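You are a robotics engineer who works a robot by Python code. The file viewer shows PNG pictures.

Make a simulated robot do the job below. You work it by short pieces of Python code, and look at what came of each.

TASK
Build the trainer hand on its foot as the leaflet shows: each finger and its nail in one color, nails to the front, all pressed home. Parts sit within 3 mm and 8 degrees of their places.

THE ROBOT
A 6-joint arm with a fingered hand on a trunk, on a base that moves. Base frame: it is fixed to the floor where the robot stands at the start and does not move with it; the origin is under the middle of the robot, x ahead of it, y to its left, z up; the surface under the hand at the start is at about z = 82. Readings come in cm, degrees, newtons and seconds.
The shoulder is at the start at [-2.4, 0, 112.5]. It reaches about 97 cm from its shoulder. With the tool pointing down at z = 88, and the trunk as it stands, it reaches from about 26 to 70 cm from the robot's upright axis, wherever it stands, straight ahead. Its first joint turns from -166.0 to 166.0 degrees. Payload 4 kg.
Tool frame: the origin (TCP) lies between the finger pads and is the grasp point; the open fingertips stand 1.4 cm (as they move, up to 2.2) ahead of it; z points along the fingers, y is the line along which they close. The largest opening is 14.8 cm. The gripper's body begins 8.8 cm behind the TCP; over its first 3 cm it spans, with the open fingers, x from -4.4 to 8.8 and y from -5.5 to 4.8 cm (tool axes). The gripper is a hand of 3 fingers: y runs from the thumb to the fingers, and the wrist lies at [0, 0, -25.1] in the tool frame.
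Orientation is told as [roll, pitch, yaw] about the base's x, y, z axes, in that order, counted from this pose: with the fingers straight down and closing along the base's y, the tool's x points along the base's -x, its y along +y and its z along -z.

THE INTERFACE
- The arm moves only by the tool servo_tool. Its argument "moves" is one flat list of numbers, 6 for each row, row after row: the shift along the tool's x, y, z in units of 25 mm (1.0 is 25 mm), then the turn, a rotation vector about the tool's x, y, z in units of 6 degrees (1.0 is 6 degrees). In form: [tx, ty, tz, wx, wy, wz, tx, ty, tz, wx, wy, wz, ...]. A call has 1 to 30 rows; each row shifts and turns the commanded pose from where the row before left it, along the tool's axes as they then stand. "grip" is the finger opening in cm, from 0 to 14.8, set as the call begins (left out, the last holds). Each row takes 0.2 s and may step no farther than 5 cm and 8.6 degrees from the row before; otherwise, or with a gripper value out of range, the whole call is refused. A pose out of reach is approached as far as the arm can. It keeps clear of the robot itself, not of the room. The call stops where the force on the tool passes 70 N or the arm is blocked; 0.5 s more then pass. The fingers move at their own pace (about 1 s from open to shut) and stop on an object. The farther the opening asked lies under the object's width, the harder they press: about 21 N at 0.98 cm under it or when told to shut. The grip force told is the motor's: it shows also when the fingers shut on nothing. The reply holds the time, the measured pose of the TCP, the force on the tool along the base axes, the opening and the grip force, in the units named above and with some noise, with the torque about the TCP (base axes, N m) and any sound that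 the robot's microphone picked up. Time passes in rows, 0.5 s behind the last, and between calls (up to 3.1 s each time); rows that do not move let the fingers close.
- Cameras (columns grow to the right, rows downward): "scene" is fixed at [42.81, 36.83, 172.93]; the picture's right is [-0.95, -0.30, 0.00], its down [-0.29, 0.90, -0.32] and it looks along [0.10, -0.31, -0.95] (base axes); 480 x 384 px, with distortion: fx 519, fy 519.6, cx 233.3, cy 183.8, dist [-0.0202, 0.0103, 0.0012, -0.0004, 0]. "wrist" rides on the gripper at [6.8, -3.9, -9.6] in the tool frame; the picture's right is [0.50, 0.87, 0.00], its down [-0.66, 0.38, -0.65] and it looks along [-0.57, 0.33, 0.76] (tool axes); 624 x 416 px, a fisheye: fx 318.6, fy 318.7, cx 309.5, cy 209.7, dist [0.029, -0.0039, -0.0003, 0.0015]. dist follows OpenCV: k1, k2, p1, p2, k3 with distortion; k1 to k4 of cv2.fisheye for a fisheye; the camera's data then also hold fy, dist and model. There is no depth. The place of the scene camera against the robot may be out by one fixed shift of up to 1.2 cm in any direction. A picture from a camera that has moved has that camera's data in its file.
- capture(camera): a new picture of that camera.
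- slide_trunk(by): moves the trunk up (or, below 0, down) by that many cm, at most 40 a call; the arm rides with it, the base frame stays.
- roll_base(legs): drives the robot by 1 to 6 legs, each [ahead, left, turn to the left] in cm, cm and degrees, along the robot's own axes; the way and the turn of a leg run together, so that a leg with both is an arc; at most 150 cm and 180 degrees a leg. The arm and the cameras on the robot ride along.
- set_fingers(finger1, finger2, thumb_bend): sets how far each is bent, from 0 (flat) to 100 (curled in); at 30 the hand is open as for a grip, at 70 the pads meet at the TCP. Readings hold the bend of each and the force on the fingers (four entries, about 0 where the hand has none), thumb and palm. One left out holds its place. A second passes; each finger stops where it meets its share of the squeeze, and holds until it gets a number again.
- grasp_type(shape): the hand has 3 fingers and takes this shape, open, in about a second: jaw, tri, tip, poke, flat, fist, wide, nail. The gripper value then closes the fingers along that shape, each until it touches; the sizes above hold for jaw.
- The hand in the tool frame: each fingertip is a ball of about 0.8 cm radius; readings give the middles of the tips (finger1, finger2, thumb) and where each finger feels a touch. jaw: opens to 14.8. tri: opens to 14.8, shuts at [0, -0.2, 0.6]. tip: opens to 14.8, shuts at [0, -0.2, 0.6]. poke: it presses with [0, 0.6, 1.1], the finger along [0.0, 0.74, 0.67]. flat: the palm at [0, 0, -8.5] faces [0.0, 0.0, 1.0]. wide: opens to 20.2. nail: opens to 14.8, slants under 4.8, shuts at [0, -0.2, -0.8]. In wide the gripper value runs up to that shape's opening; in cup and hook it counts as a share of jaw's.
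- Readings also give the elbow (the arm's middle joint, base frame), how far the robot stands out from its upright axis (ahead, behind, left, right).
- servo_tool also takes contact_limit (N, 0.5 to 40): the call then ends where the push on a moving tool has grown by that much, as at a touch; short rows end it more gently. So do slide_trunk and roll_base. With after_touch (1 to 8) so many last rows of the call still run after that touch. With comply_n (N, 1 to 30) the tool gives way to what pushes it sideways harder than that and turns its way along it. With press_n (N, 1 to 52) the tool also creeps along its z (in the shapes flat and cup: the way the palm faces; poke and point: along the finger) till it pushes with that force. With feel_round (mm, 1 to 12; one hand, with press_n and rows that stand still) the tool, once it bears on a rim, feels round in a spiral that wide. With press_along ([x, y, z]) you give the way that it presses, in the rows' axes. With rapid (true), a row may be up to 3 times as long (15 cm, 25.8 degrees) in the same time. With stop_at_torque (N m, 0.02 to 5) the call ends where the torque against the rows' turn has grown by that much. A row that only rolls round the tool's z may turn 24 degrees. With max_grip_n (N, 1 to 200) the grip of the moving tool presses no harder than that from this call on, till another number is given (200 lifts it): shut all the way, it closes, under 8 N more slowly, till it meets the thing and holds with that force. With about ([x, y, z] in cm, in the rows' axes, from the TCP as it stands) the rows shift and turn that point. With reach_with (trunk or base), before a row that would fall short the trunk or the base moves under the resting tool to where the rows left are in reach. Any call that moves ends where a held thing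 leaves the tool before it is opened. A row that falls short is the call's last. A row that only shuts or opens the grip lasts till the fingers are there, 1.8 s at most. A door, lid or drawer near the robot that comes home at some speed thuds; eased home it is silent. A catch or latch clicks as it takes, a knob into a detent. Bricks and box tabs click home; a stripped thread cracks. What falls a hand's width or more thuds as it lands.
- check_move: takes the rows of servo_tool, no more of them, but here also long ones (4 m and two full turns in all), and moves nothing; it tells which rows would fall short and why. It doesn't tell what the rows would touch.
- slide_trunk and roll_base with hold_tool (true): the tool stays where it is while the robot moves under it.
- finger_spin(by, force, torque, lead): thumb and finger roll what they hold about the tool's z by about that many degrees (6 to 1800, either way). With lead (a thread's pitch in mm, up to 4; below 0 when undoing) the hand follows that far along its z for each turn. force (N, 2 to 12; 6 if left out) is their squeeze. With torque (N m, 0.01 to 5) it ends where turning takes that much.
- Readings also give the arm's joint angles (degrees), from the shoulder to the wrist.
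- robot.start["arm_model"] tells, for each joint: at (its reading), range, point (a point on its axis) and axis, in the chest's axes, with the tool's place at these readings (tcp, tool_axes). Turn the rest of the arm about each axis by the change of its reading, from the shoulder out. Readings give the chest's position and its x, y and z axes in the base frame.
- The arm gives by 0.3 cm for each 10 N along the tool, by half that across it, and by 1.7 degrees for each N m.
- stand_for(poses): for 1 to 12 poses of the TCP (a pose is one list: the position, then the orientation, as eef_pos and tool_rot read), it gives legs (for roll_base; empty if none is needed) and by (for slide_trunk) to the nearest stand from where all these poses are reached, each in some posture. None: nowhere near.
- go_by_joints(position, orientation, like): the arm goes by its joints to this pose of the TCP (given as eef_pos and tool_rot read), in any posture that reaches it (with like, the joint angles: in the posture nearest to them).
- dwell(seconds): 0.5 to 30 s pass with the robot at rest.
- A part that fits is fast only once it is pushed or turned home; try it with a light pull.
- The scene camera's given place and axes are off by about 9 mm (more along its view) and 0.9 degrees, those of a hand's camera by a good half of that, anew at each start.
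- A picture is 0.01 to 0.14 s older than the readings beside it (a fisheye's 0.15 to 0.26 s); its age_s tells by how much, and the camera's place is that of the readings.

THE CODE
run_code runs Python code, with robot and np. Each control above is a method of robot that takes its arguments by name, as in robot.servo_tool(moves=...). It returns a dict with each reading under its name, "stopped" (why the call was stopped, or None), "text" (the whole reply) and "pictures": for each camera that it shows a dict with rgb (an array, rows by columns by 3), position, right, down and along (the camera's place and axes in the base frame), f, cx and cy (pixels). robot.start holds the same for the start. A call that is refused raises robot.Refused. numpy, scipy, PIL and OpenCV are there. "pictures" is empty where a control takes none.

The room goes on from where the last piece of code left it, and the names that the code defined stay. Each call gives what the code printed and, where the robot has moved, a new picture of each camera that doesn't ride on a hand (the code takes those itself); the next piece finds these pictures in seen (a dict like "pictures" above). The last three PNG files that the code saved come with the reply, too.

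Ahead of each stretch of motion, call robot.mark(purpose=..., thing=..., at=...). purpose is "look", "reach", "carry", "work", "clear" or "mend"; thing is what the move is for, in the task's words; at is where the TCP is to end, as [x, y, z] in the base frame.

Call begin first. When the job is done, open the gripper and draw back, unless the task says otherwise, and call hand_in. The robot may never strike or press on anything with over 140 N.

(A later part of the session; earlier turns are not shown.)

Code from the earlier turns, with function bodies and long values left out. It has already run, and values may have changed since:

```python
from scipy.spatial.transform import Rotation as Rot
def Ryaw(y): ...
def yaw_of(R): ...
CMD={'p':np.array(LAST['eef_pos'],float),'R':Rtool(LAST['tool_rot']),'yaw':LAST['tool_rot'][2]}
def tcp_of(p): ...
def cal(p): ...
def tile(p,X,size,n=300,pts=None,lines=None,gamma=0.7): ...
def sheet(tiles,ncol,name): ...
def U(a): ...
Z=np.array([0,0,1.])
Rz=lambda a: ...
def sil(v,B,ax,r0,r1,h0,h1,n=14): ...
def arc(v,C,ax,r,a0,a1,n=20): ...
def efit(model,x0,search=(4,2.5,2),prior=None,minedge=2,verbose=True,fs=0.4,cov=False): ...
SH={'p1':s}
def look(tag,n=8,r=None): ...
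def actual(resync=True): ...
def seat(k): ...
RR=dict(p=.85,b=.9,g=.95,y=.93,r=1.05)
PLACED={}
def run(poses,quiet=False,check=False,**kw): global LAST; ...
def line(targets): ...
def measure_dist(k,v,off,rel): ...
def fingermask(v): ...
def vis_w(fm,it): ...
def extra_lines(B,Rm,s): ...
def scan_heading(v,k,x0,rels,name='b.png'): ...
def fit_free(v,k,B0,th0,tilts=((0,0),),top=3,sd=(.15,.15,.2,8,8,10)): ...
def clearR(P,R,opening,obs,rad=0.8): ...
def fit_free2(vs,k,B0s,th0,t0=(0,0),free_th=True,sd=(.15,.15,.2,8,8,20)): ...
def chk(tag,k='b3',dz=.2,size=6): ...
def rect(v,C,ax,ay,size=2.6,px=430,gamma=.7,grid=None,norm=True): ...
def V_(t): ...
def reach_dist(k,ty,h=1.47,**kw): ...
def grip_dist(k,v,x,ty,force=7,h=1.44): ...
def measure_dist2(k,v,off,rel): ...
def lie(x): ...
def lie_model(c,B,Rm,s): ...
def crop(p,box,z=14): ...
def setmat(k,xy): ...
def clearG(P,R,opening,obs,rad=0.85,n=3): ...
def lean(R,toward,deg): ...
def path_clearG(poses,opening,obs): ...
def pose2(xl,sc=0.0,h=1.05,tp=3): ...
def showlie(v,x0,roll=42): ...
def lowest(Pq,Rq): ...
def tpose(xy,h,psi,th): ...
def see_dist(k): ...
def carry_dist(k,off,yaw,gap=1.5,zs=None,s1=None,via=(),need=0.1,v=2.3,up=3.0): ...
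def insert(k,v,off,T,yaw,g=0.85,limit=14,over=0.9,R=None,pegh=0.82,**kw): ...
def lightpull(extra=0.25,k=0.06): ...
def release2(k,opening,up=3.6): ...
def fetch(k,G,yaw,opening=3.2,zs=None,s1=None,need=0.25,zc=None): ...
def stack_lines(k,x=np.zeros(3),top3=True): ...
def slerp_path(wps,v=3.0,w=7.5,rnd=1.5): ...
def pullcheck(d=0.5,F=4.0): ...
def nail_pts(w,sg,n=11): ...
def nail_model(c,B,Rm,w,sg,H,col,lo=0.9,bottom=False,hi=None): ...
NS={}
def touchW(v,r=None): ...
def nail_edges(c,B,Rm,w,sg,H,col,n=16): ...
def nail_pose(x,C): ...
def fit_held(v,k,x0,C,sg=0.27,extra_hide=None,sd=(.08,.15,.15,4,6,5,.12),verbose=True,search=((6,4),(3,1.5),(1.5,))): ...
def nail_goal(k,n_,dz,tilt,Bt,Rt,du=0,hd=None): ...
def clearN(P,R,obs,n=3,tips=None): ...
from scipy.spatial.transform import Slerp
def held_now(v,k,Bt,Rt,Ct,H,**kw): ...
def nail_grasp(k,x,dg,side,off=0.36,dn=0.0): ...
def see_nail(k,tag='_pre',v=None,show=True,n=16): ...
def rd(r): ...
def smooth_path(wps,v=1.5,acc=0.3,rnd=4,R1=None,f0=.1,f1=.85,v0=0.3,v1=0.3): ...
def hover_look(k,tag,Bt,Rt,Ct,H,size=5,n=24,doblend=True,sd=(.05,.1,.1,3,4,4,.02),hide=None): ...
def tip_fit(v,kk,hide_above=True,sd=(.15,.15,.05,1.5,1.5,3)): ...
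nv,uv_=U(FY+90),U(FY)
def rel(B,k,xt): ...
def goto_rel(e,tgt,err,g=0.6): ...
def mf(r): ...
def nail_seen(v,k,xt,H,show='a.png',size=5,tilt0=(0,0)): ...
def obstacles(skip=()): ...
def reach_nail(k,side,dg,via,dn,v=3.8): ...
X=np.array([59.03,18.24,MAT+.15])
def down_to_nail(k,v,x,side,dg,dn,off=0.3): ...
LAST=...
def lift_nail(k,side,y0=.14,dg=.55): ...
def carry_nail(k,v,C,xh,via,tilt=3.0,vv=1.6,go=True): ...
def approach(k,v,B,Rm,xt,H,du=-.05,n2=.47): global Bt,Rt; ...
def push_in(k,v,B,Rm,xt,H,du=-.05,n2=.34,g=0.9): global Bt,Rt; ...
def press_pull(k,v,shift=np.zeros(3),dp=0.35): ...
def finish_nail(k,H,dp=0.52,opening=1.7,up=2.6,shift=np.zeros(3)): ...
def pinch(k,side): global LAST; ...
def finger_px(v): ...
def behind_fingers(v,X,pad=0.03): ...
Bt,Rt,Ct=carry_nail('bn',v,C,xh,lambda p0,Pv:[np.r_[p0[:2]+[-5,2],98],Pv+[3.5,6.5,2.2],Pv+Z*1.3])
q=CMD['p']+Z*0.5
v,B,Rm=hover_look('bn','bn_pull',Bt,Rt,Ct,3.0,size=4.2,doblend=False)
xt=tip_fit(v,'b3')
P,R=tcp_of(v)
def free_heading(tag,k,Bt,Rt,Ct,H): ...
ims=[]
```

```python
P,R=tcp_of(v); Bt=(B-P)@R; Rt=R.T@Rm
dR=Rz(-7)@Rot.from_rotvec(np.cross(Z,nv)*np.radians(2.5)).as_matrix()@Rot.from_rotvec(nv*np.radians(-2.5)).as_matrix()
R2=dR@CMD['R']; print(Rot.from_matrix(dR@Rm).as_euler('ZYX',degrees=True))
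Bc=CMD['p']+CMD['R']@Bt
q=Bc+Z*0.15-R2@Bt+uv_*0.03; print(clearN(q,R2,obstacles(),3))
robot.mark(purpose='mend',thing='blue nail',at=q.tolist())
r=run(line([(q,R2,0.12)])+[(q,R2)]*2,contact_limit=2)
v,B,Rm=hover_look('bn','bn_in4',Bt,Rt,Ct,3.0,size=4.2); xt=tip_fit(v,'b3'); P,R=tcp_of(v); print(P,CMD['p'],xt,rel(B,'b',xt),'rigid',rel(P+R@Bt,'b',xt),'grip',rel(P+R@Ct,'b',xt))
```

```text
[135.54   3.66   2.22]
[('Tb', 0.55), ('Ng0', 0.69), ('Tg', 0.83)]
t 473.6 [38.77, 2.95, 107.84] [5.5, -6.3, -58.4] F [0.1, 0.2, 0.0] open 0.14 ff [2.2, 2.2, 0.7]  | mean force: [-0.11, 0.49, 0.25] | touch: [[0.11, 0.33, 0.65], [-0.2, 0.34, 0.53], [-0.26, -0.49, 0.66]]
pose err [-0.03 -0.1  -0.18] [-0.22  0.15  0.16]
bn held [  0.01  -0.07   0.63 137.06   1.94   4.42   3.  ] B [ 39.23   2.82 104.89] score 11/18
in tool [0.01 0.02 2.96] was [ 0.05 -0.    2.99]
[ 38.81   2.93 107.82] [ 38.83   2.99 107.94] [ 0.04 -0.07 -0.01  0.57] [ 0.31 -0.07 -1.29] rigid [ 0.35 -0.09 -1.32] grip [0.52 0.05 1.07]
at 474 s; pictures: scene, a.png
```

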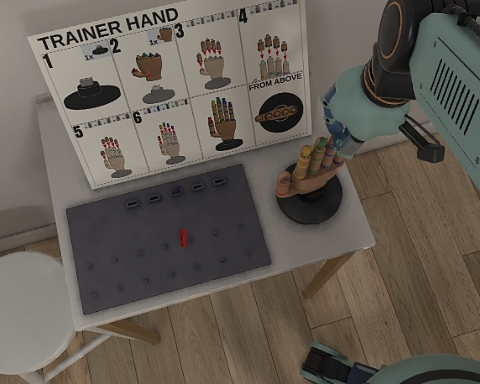

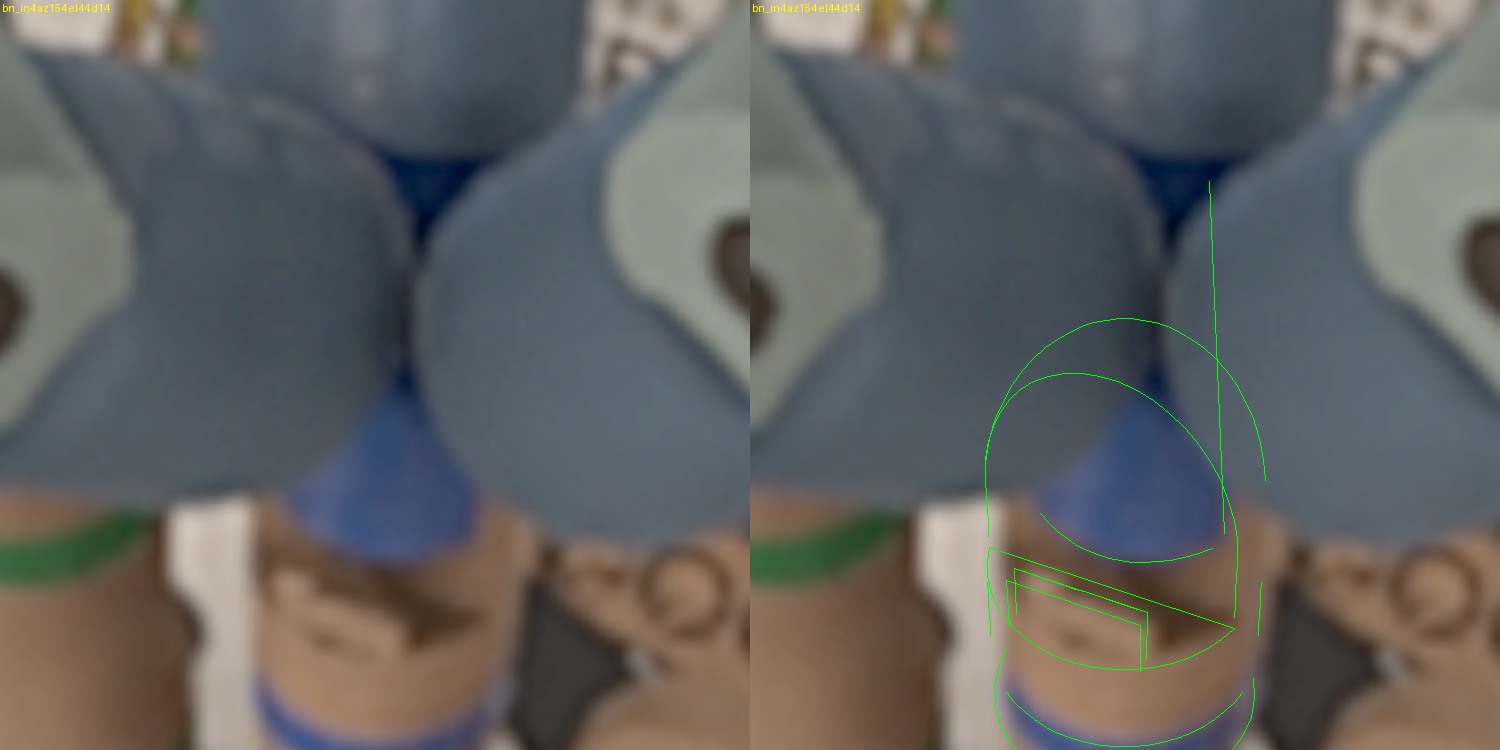

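```python
P,R=tcp_of(v); Bt=(B-P)@R; Rt=R.T@Rm
q=CMD['p']-Z*0.85-nv*0.04
robot.mark(purpose='work',thing='blue nail',at=q.tolist())
r=run(line([(q,CMD['R'],0.13)])+[(q,CMD['R'])]*2,contact_limit=3)
v,B,Rm=hover_look('bn','bn_in5',Bt,Rt,Ct,3.0,size=4.2,doblend=False); xt=tip_fit(v,'b3'); P,R=tcp_of(v); print(P,xt,rel(B,'b',xt),'rigid',rel(P+R@Bt,'b',xt))
```

```text
t 475.6 [38.82, 2.95, 107.1] [5.5, -6.3, -58.4] F [-0.3, -0.4, 2.7] open 0.13 ff [2.5, 2.6, 0.8]  | mean force: [0.34, -0.37, 2.32] | touch: [[0.11, 0.29, 0.64], [-0.17, 0.26, 0.44], [-0.3, -0.52, 0.58]] | heard: snap
bn held [  0.03  -0.12   0.67 136.97   4.03   8.81   3.  ] B [ 39.37   2.65 104.2 ] score 7/14
in tool [-0.21 -0.05  2.91] was [0.01 0.02 2.96]
[ 38.89   2.98 107.06] [-0.04 -0.1  -0.01 -0.22] [ 0.06 -0.   -1.99] rigid [ 0.26  0.11 -2.06]
at 476 s; pictures: scene, a.png
```

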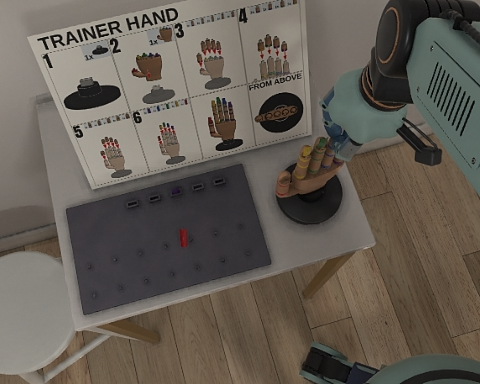

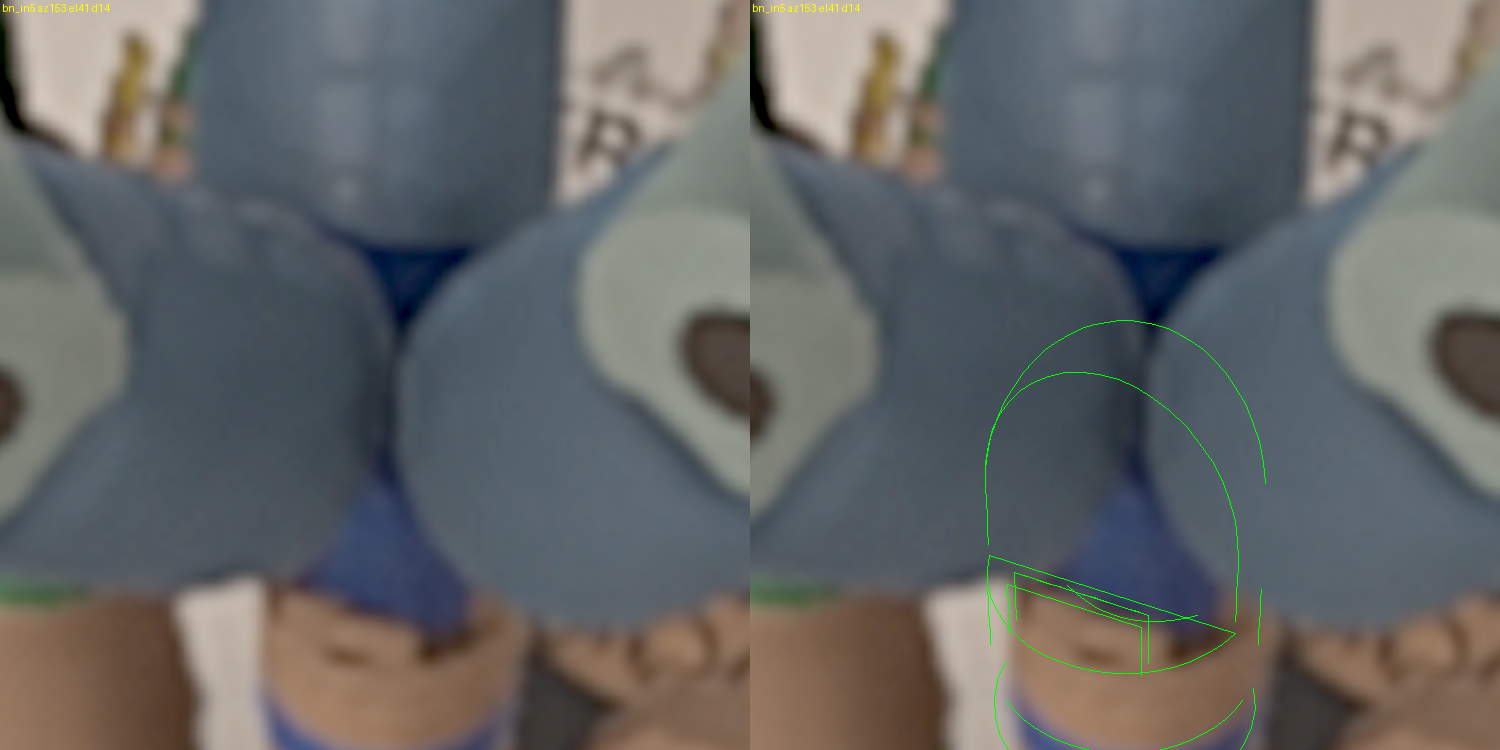

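```python
press_pull('bn',v,dp=0.18)
```

```text
t 476.8 [38.82, 2.86, 107.03] [5.5, -6.3, -58.4] F [0.4, 0.6, 1.6] open 0.29 ff [2.3, 2.1, 0.1] STOP stopped in row 4: the force on the tool changed by as much a | mean force: [0.55, 0.61, 6.69] | touch: [[0.05, 0.29, 0.6], [-0.2, 0.33, 0.53], -]
t 478.3 [38.86, 2.79, 107.57] [5.5, -6.3, -58.4] F [1.1, 0.3, -1.1] open 0.3 ff [1.4, 1.3, 0.3]  | mean force: [-0.02, 0.55, -0.85] | touch: [[0.03, 0.29, 0.61], [-0.06, 0.32, 0.6], -]
107.0492009673707 107.58124089349141
at 478 s; pictures: scene, a.png
```

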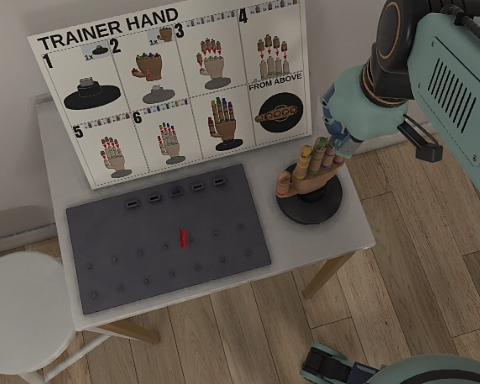

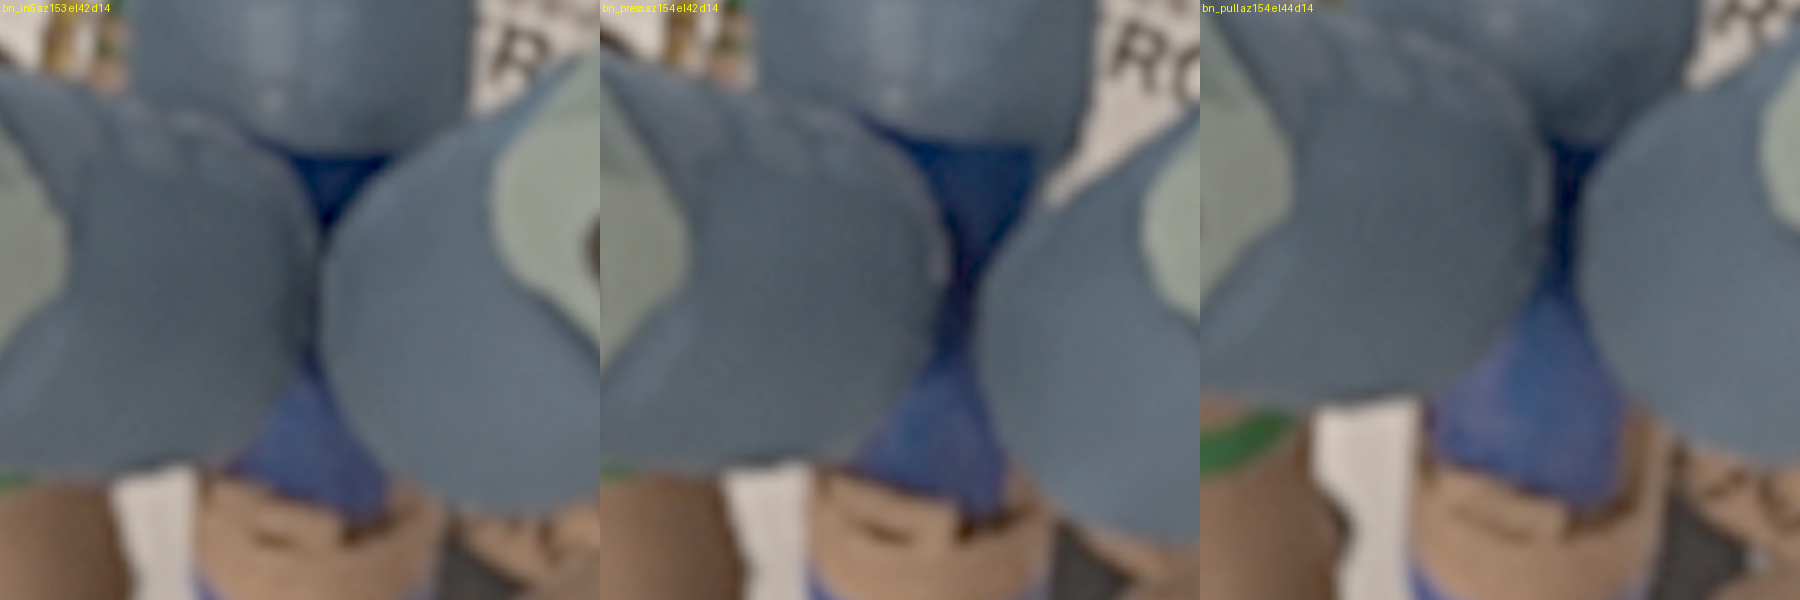

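```python
v,xn=finish_nail('bn',3.0,dp=0.4,opening=1.6)
```

```text
t 479.5 [38.98, 2.88, 107.28] [5.5, -6.4, -58.4] F [-0.6, 0.5, 2.9] open 0.22 ff [2.2, 2.2, 0.7]  | mean force: [-0.32, -0.27, 3.13] | touch: [[0.04, 0.27, 0.64], [-0.24, 0.33, 0.53], [-0.27, -0.6, 0.69]]
t 482.1 [38.9, 2.87, 109.68] [5.6, -6.3, -58.5] F [0.3, -0.1, -0.3] open 1.65 ff [0.1, 0.0, 0.1]  | mean force: [0.31, 0.2, 0.21]
pose err [ 0.1  -0.12 -0.13] [-0.27  0.05  0.11]
[-0.12 -0.16 -0.02 -0.21]
bn off place (n,u,z,turn,side tilt,front tilt) [ 0.01 -0.06  0.    6.69 -2.99  0.19] score 40/65
at 482 s; pictures: scene, a.png
```

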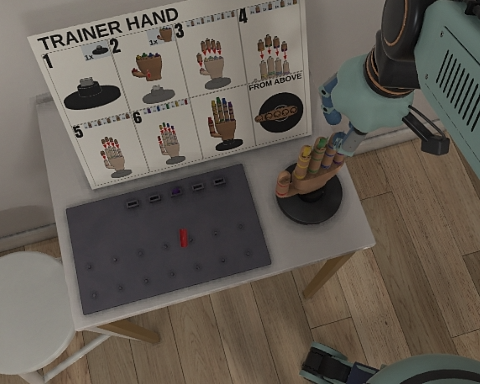

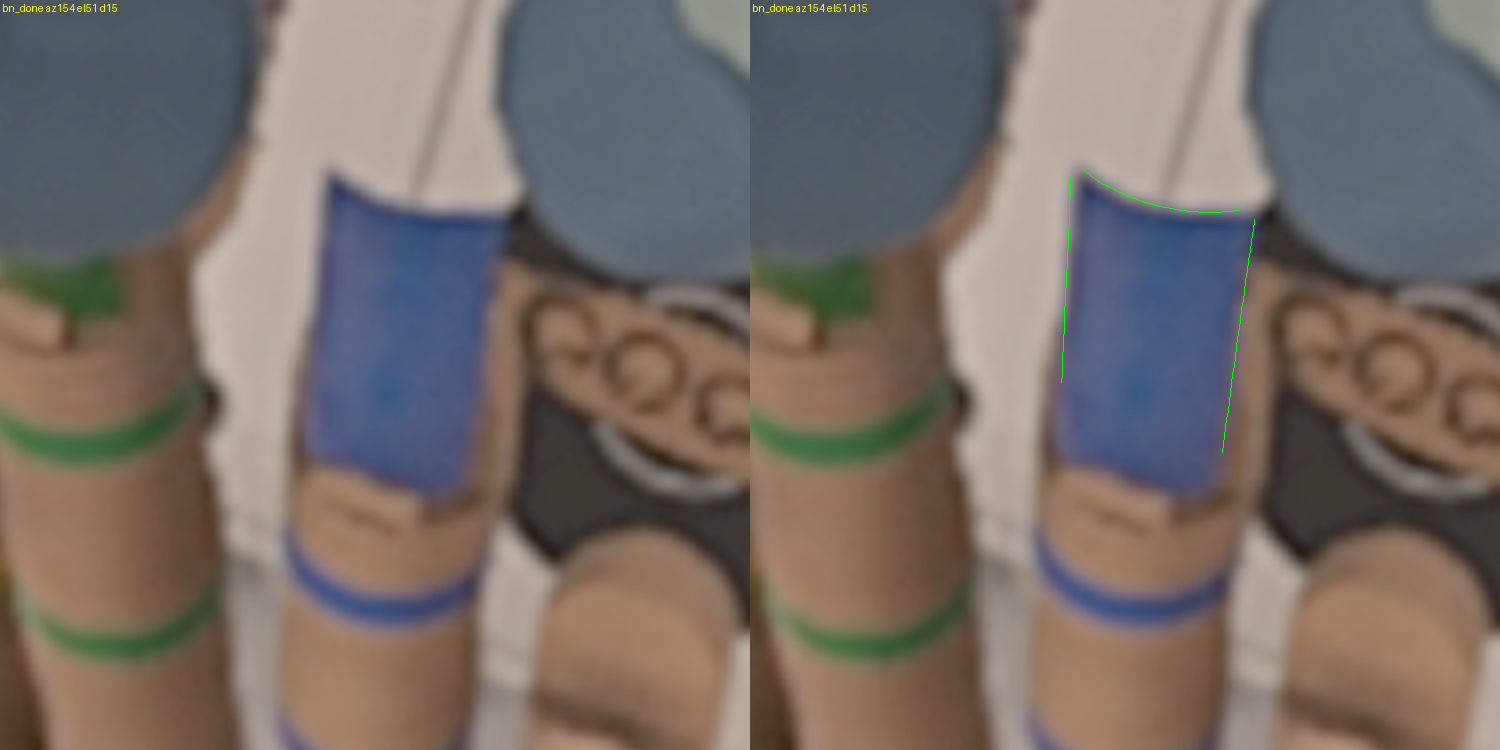

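```python
print(RR,SH)
def ring_pos(v,k,z,r,x0=(0,0)):
    c=cal(v); B0=np.r_[seat(k)[:2],z]
    def mod(x,W=None):
        B=B0+np.r_[x,0]; m=[(c,arc(c,B+Z*.02,Z,r-.02,-55,55,16),B+Z*2.5,k,1.0)]+[(c,l,B+Z*.5,'skin',1.0) for l in sil(c,B,Z,r,r,0.55,1.1,6)]
        return m if W is None else [it[:4]+(w,) for it,w in zip(m,W)]
    W=[1.*(~behind_fingers(v,it[1],.1)) for it in mod(np.array(x0,float))]
    x=efit(lambda x:mod(x,W),x0,search=(4,2,1.5),prior=lambda x:x/1.0,minedge=1.2,verbose=False); return x,[it[1] for it in mod(x)]
va=V_('bn_hover'); ts=[]
for w in (va,v):
    Ls=[]
    for kk in ('b1','b2','b3','g1','g2','g3','p1','p2','p3'):
        x,L=ring_pos(w,kk[0],PLACED[kk],RR[kk[0]]); Ls+=L; print(w['tag'],kk,'n %.2f u %.2f'%(x@nv[:2],x@uv_[:2]))
    ts.append(tile(w,seat('b')-Z*3,11,800,lines=Ls,gamma=.7))
sheet(ts,2,'a.png')
```

```text
{'p': 0.85, 'b': 0.9, 'g': 0.95, 'y': 0.93, 'r': 1.05} {'p1': array([0.85, 0.81, 3.12, 0.81, 0.36, 0.48]), 'y1': array([0.93, 0.87, 4.  , 0.81, 0.34, 0.53]), 'g1': array([0.96, 0.89, 4.42, 0.79, 0.34, 0.53]), 'b1': array([0.9 , 0.86, 4.11, 0.82, 0.35, 0.55]), 'r1': array([1.05, 0.99, 3.4 , 0.81, 0.33, 0.51]), 'g2': array([0.91, 0.86, 2.61, 0.81, 0.35, 0.51]), 'y2': array([0.88, 0.82, 2.3 , 0.8 , 0.35, 0.52]), 'b2': array([0.85, 0.81, 2.5 , 0.8 , 0.34, 0.52]), 'p2': array([0.82, 0.75, 1.91, 0.79, 0.34, 0.52]), 'b3': array([0.83, 0.83, 2.98, 0.  , 0.  , 0.48]), 'r3': array([1.02, 1.02, 3.03, 0.  , 0.  , 0.48]), 'g3': array([0.87, 0.87, 3.01, 0.  , 0.  , 0.48]), 'y3': array([0.83, 0.83, 2.97, 0.  , 0.  , 0.48]), 'p3': array([0.77, 0.77, 3.  , 0.  , 0.  , 0.48])}
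bn_hover b1 n 0.13 u -0.13
bn_hover b2 n -0.05 u -0.01
bn_hover b3 n -0.13 u -0.02
bn_hover g1 n 0.09 u -0.15
bn_hover g2 n -0.00 u 0.09
bn_hover g3 n -0.06 u 0.14
bn_hover p1 n 0.09 u -0.04
bn_hover p2 n -0.02 u 0.04
bn_hover p3 n -0.07 u 0.06
bn_done b1 n 0.16 u -0.04
bn_done b2 n -0.05 u -0.05
bn_done b3 n -0.11 u -0.13
bn_done g1 n 0.16 u -0.05
bn_done g2 n -0.03 u 0.09
bn_done g3 n -0.07 u 0.16
bn_done p1 n 0.12 u 0.03
bn_done p2 n -0.01 u 0.08
bn_done p3 n -0.06 u 0.08
at 482 s; pictures: a.png
```

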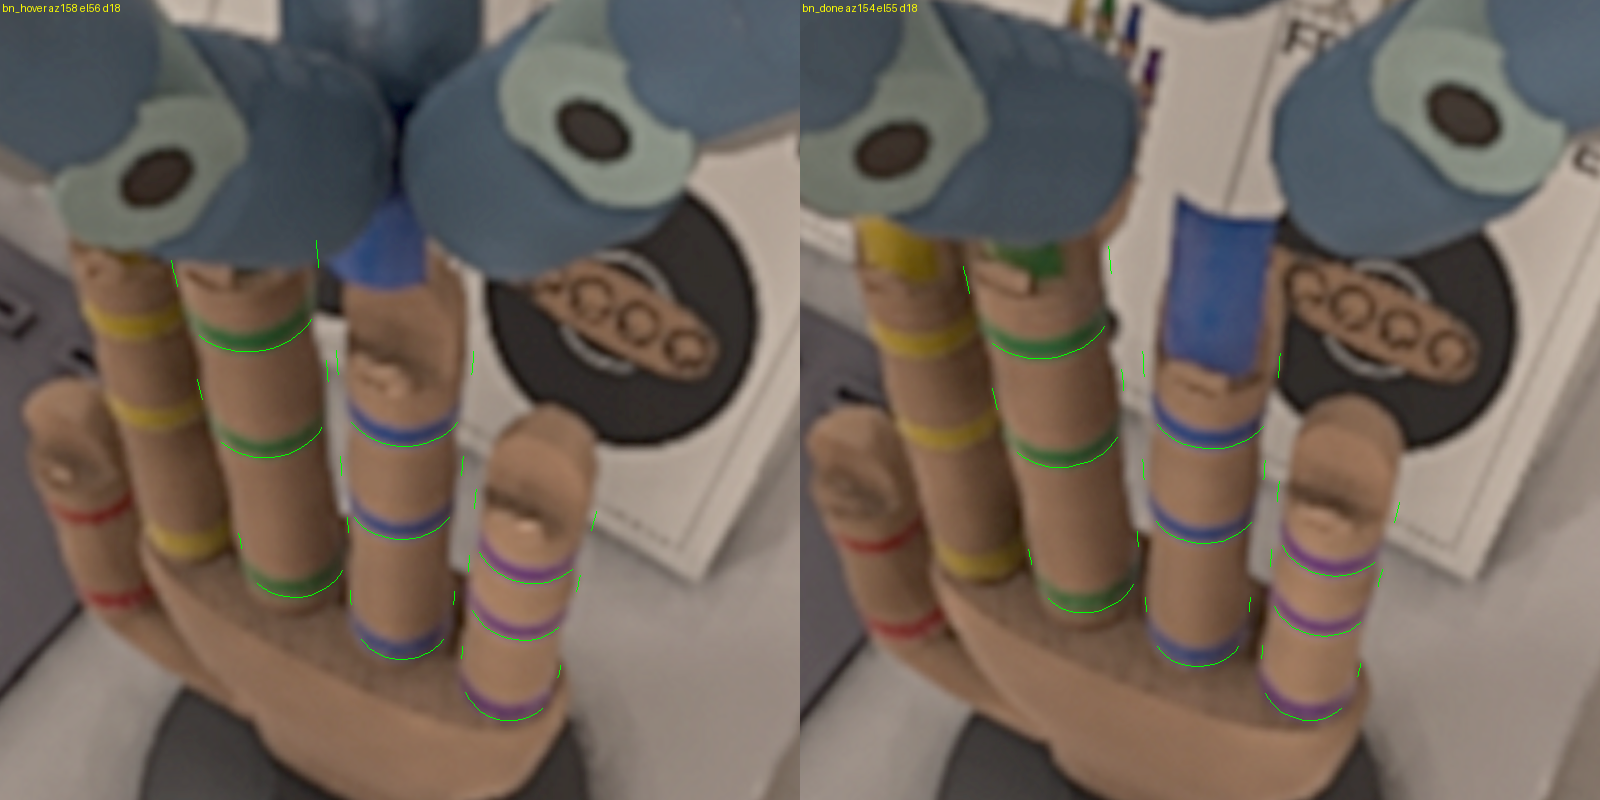

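```python
def pn_pose(x,dg=0.33,dn=0.08,off=0.3,ln=5):
    G,yp=nail_grasp('pn',x,dg,-1,off=off,dn=dn); hd=x[2]; Cc=G-Z*0.58+U(hd-90)*off
    Rl=Rot.from_rotvec(np.cross(Z,U(hd+90))*np.radians(ln)).as_matrix()
    return Cc+Rl@(G-Cc),Rl@Ryaw(yp)
G,RG=pn_pose(NS['pn']); pre=G+Z*1.8; p0=CMD['p']; print(G,yaw_of(RG),clearG(G,RG,1.7,obstacles(('pn',))))
Rm_=Slerp([0,1],Rot.from_matrix([CMD['R'],RG]))
wps=[(p0+[0,.3,1.6],CMD['R']),(p0+[8,7,1.5],Rm_(.4).as_matrix()),(pre+[-2,1,12],Rm_(.8).as_matrix()),(pre+Z*4,RG),(pre,RG)]
poses=slerp_path(wps,v=3.8,rnd=3); c=path_clearG(poses,1.7,obstacles()); print(len(poses),c)
if c[1]>0.4:
    robot.mark(purpose='reach',thing='purple nail',at=G.tolist())
    r=run(poses+[poses[-1]]*2,check=True,grip=1.6,max_grip_n=5)
    v,x=see_nail('pn',n=24); rect(v,X,np.array([1.,0,0]),np.array([0,1.,0]),5,800,norm=False,gamma=.6).save('c.png')
```

```text
[62.69 10.81 86.03] [  5.    0.  -58.3] [('pnh', 0.9), ('rnh', 0.98), ('mat', 1.32)]
15 ('pna', 0.99)
t 485.6 [62.78, 10.86, 88.2] [5.0, -0.1, -58.4] F [-1.0, 0.3, 0.3] open 1.65 ff [0.1, 0.0, 0.1]  | mean force: [-0.51, -0.13, 0.14]
pose err [ 0.13 -0.02  0.34] [-0.04 -0.03  0.1 ]
pn seen [ 63.17  10.94 122.8 ] change [ 0.14 -0.01  1.1 ] score 27 of 38
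at 486 s; pictures: scene, a.png, c.png
```

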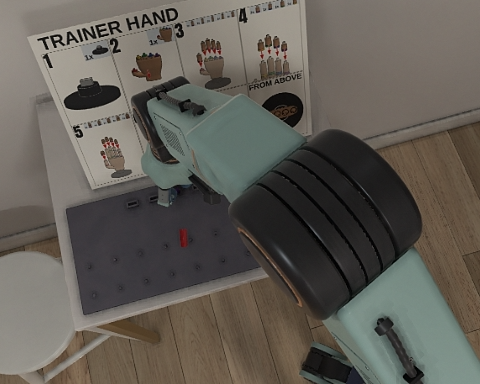

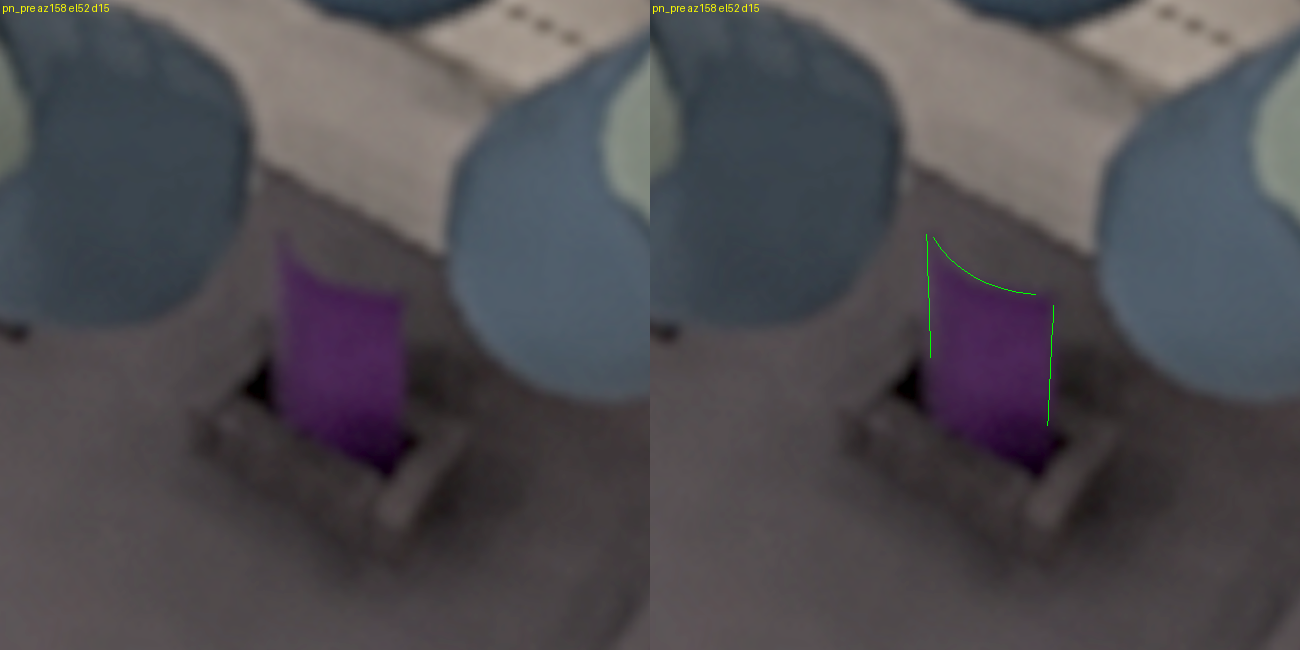

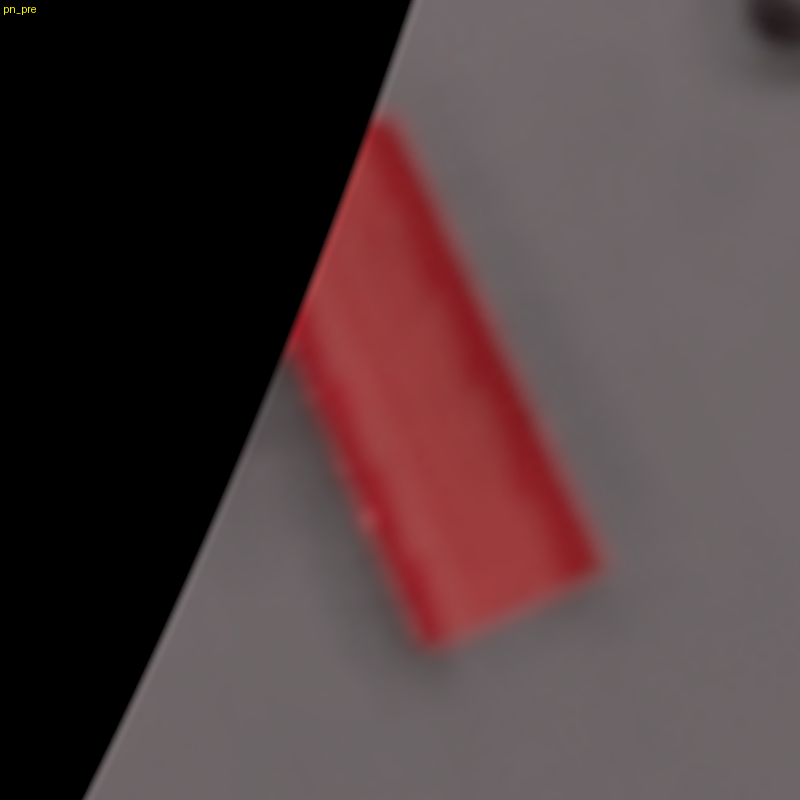

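```python
NS['pn']=x; hd=x[2]; G,RG=pn_pose(x); P,R=tcp_of(v); err=P-CMD['p']; tgt=G-0.5*err
r=run(line([(tgt+Z*0.7,RG,0.8),(tgt,RG,0.5)])+[(tgt,RG)]*2,contact_limit=3)
v=look('pn_at',20); v,x2=see_nail('pn',v=v); P,R=tcp_of(v); G2,_=pn_pose(x2); d=G2-P; print('to go (n,u,z)',d@U(hd),d@U(hd-90),d[2],P); NS['pn']=x2
```

```text
t 487.1 [62.93, 10.57, 85.93] [5.1, -0.1, -57.1] F [-0.3, 0.2, -0.6] open 1.65 ff [0.0, 0.0, 0.0]  | mean force: [-0.28, -0.18, -0.06]
pn seen [ 63.11  10.89 122.88] change [-0.05 -0.05  0.08] score 19 of 34
to go (n,u,z) 0.22613478608617363 -0.06246739195455391 0.0697524847760036 [62.95 10.58 85.96]
at 487 s; pictures: scene, a.png
```

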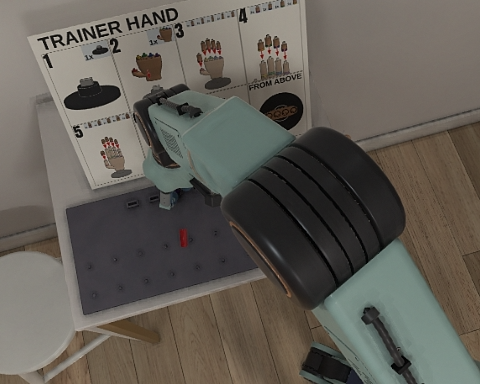

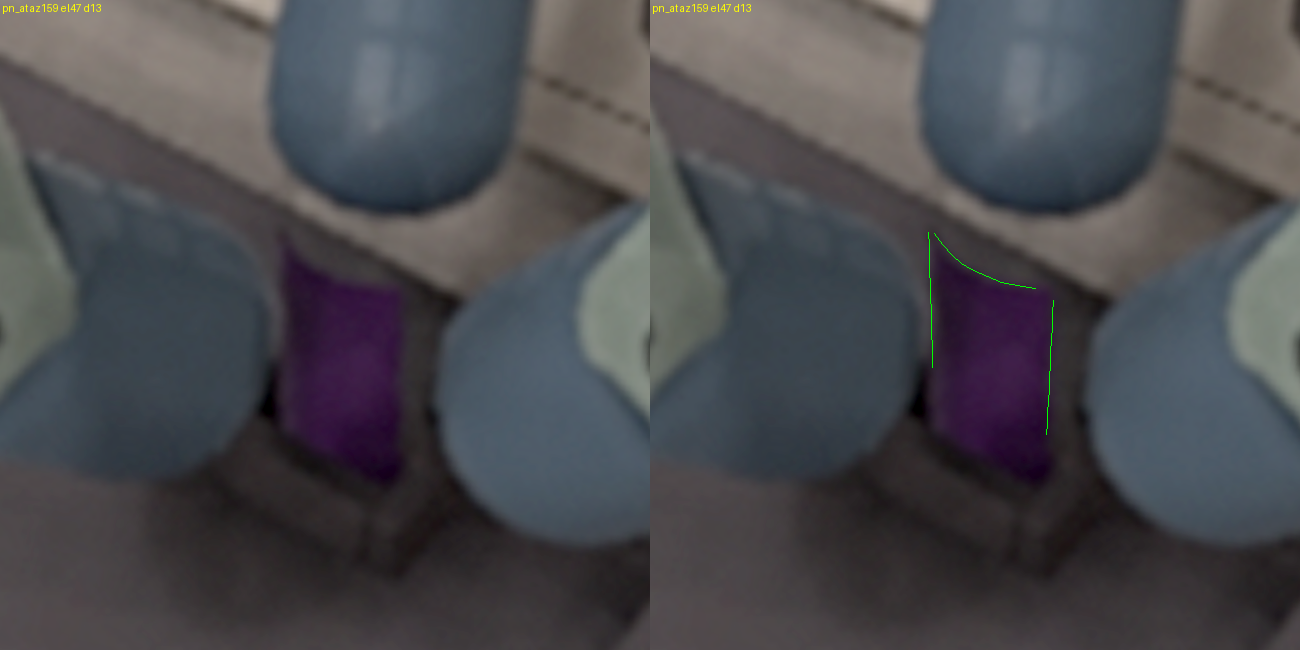

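```python
tgt=CMD['p']+d*np.array([.7,.7,.5])
r=run([(tgt,CMD['R'])]*2)
P=actual(False)[0]; d2=G2-P; print(d2@U(hd),d2@U(hd-90),d2[2])
if np.abs(d2).max()<0.16: pinch('pn',-1)
```

```text
t 487.6 [62.8, 10.88, 86.03] [5.1, -0.1, -57.1] F [0.1, -0.1, -0.1] open 1.65 ff [0.1, 0.0, 0.1]  | 
-0.056995147555382056 -0.0523900647424611 -0.0087184224903325
t 488.9 bend [69.0, 69.0, 67.0] ff [0.3, 0.4, 0.1] tips [[0.9, 0.54, 0.56], [-0.84, 0.51, 0.59], [0.02, -1.19, 0.61]] touch [[0.2, 0.31, 0.58], [-0.16, 0.42, 0.68], -] [0.14, 0.17, -0.15] None
t 489.7 bend [70.0, 70.0, 68.0] ff [2.6, 2.8, 0.0] tips [[0.82, 0.44, 0.64], [-0.65, 0.42, 0.62], [0.02, -1.19, 0.61]] touch [[0.27, 0.39, 0.59], [-0.06, 0.3, 0.65], -] [0.02, 0.09, -0.14] None
[62.8  10.81 86.03]
at 490 s; pictures: scene, b.png
```

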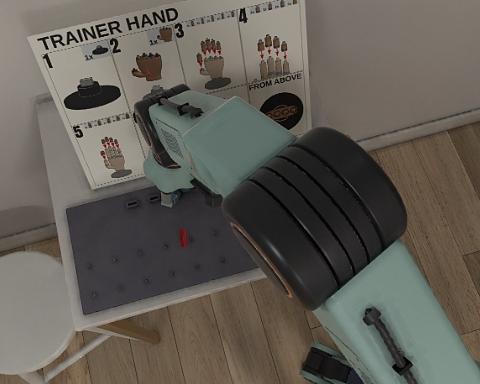

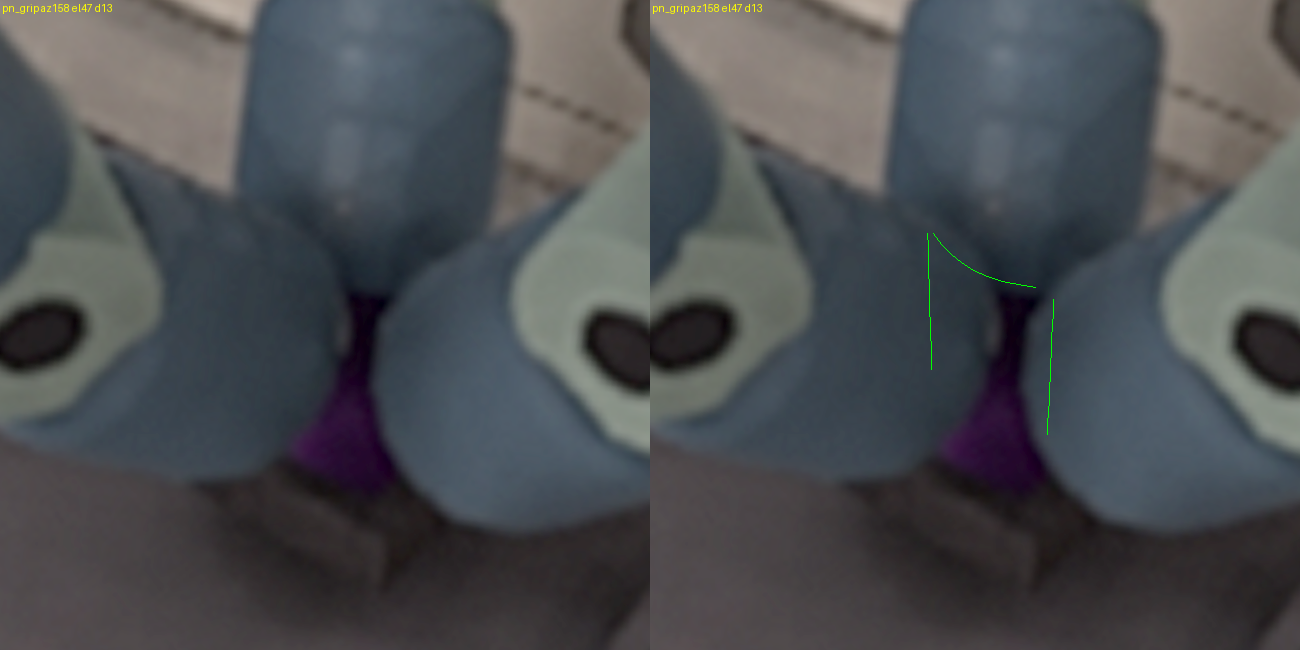

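```python
v,C,xh=lift_nail('pn',-1,dg=.36)
xh,B,Rm,Ls=fit_held(v,'pn',[0,-.13,.36,128,2,1,2.64],C,sd=(.06,.15,.12,25,6,6,.05))
sheet([tile(v,C-Z*1.2,4.2,700,gamma=.55),tile(v,C-Z*1.2,4.2,700,lines=Ls,gamma=.55)],2,'b.png')
```

```text
t 491.7 bend [69.0, 70.0, 68.0] ff [2.8, 2.8, 0.0] tips [[0.82, 0.44, 0.64], [-0.65, 0.42, 0.62], [0.02, -1.19, 0.61]] touch [[0.23, 0.29, 0.61], [-0.12, 0.36, 0.7], -] [0.13, 0.22, 0.02] None
[62.93 11.11 87.04]
pn held [ -0.01  -0.11   0.35 123.96   0.57  -2.11   2.64] B [62.76 11.12 84.75] score 14/20
pn held [ -0.01  -0.12   0.32 135.99   2.71  -2.5    2.65] B [62.69 11.03 84.73] score 14/18
at 492 s; pictures: scene, a.png, b.png
```

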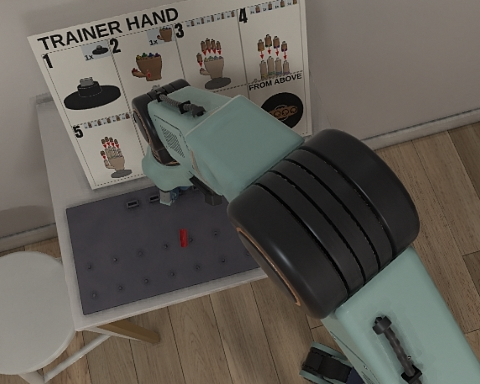

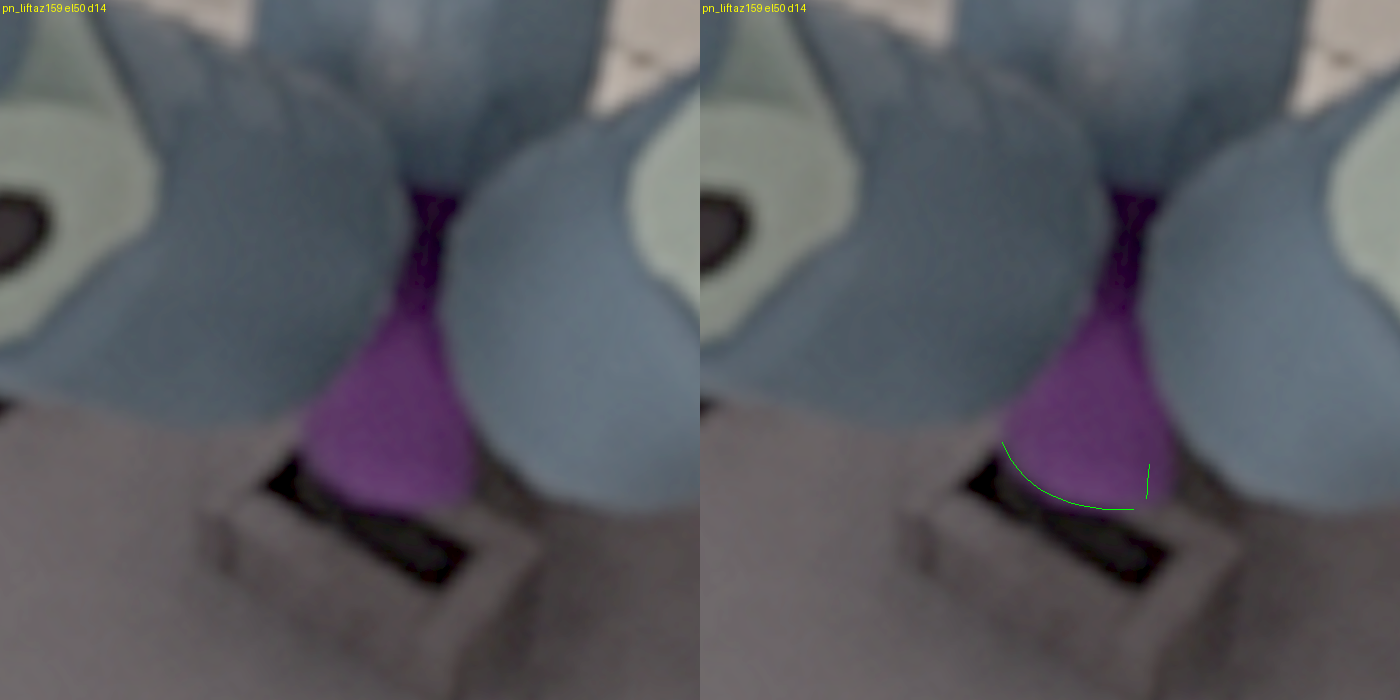

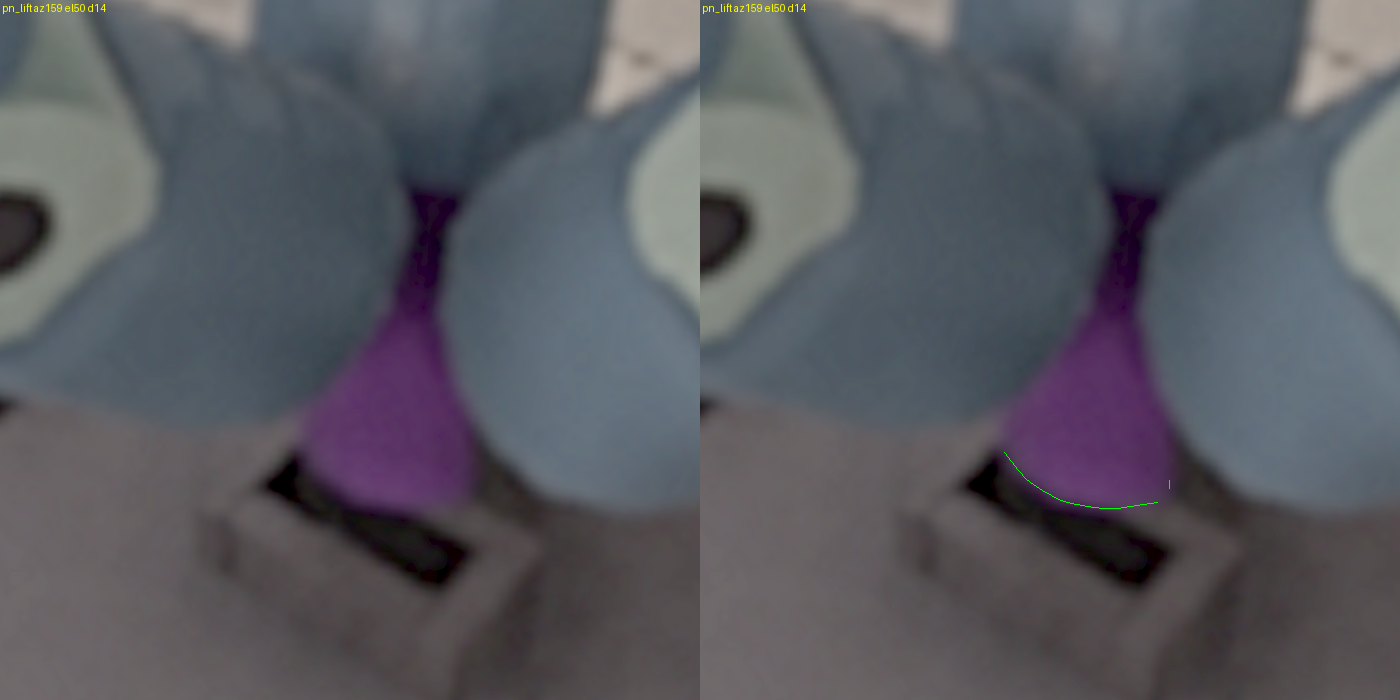

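```python
xh[3]=130; xh[4]=2.2; xh[5]=-2.3
via=lambda p0,Pv:[np.r_[p0[:2]+[-6,3],98],Pv+nv*6+uv_*4.5+Z*2.5,Pv+nv*.8-uv_*.3+Z*1.3]
Bt,Rt,Ct=carry_nail('pn',v,C,xh,via,tilt=4.5,go=False)
```

```text
home [ 37.13   1.58 105.3 ] [  8.1   -6.53 -56.84] [('Tp', -0.06), ('Fb', 0.34), ('Fp', 0.5), ('Tb', 0.58), ('Nb0', 0.71)]
32 ('Nb0', 0.62) nail clearance [4.2  3.96 3.54 2.44 1.66 1.3  1.22 0.79 0.45]
at 492 s; pictures: none, as the robot has not moved
```

```python
Bt,Rt,Ct=carry_nail('pn',v,C,xh,via,tilt=4.5)
if not LAST['stopped']:
    v,B,Rm=hover_look('pn','pn_hover',Bt,Rt,Ct,2.65); xt=tip_fit(v,'p3'); print(xt,rel(B,'p',xt))
```

```text
home [ 37.13   1.58 105.3 ] [  8.1   -6.53 -56.84] [('Tp', -0.06), ('Fb', 0.34), ('Fp', 0.5), ('Tb', 0.58), ('Nb0', 0.71)]
32 ('Nb0', 0.62) nail clearance [4.2  3.96 3.54 2.44 1.66 1.3  1.22 0.79 0.45]
t 499.0 bend [69.0, 70.0, 68.0] ff [2.7, 2.7, 0.0] tips [[0.82, 0.44, 0.64], [-0.65, 0.42, 0.62], [0.02, -1.19, 0.61]] touch [[0.13, 0.33, 0.66], [-0.14, 0.27, 0.72], -] [0.29, -0.06, 0.02] None
pose err [-0.04 -0.28 -0.08] [ 0.12 -0.11 -0.14]
pn held [ -0.01  -0.1    0.35 133.04   0.54   4.36   2.65] B [ 37.31   1.49 104.47] score 17/19
in tool [ 0.14 -0.09  2.92] was [ 0.14 -0.1   2.94]
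[ 0.05 -0.13  0.01 -0.48] [ 0.6  -0.17  0.38]
at 499 s; pictures: scene, a.png
```

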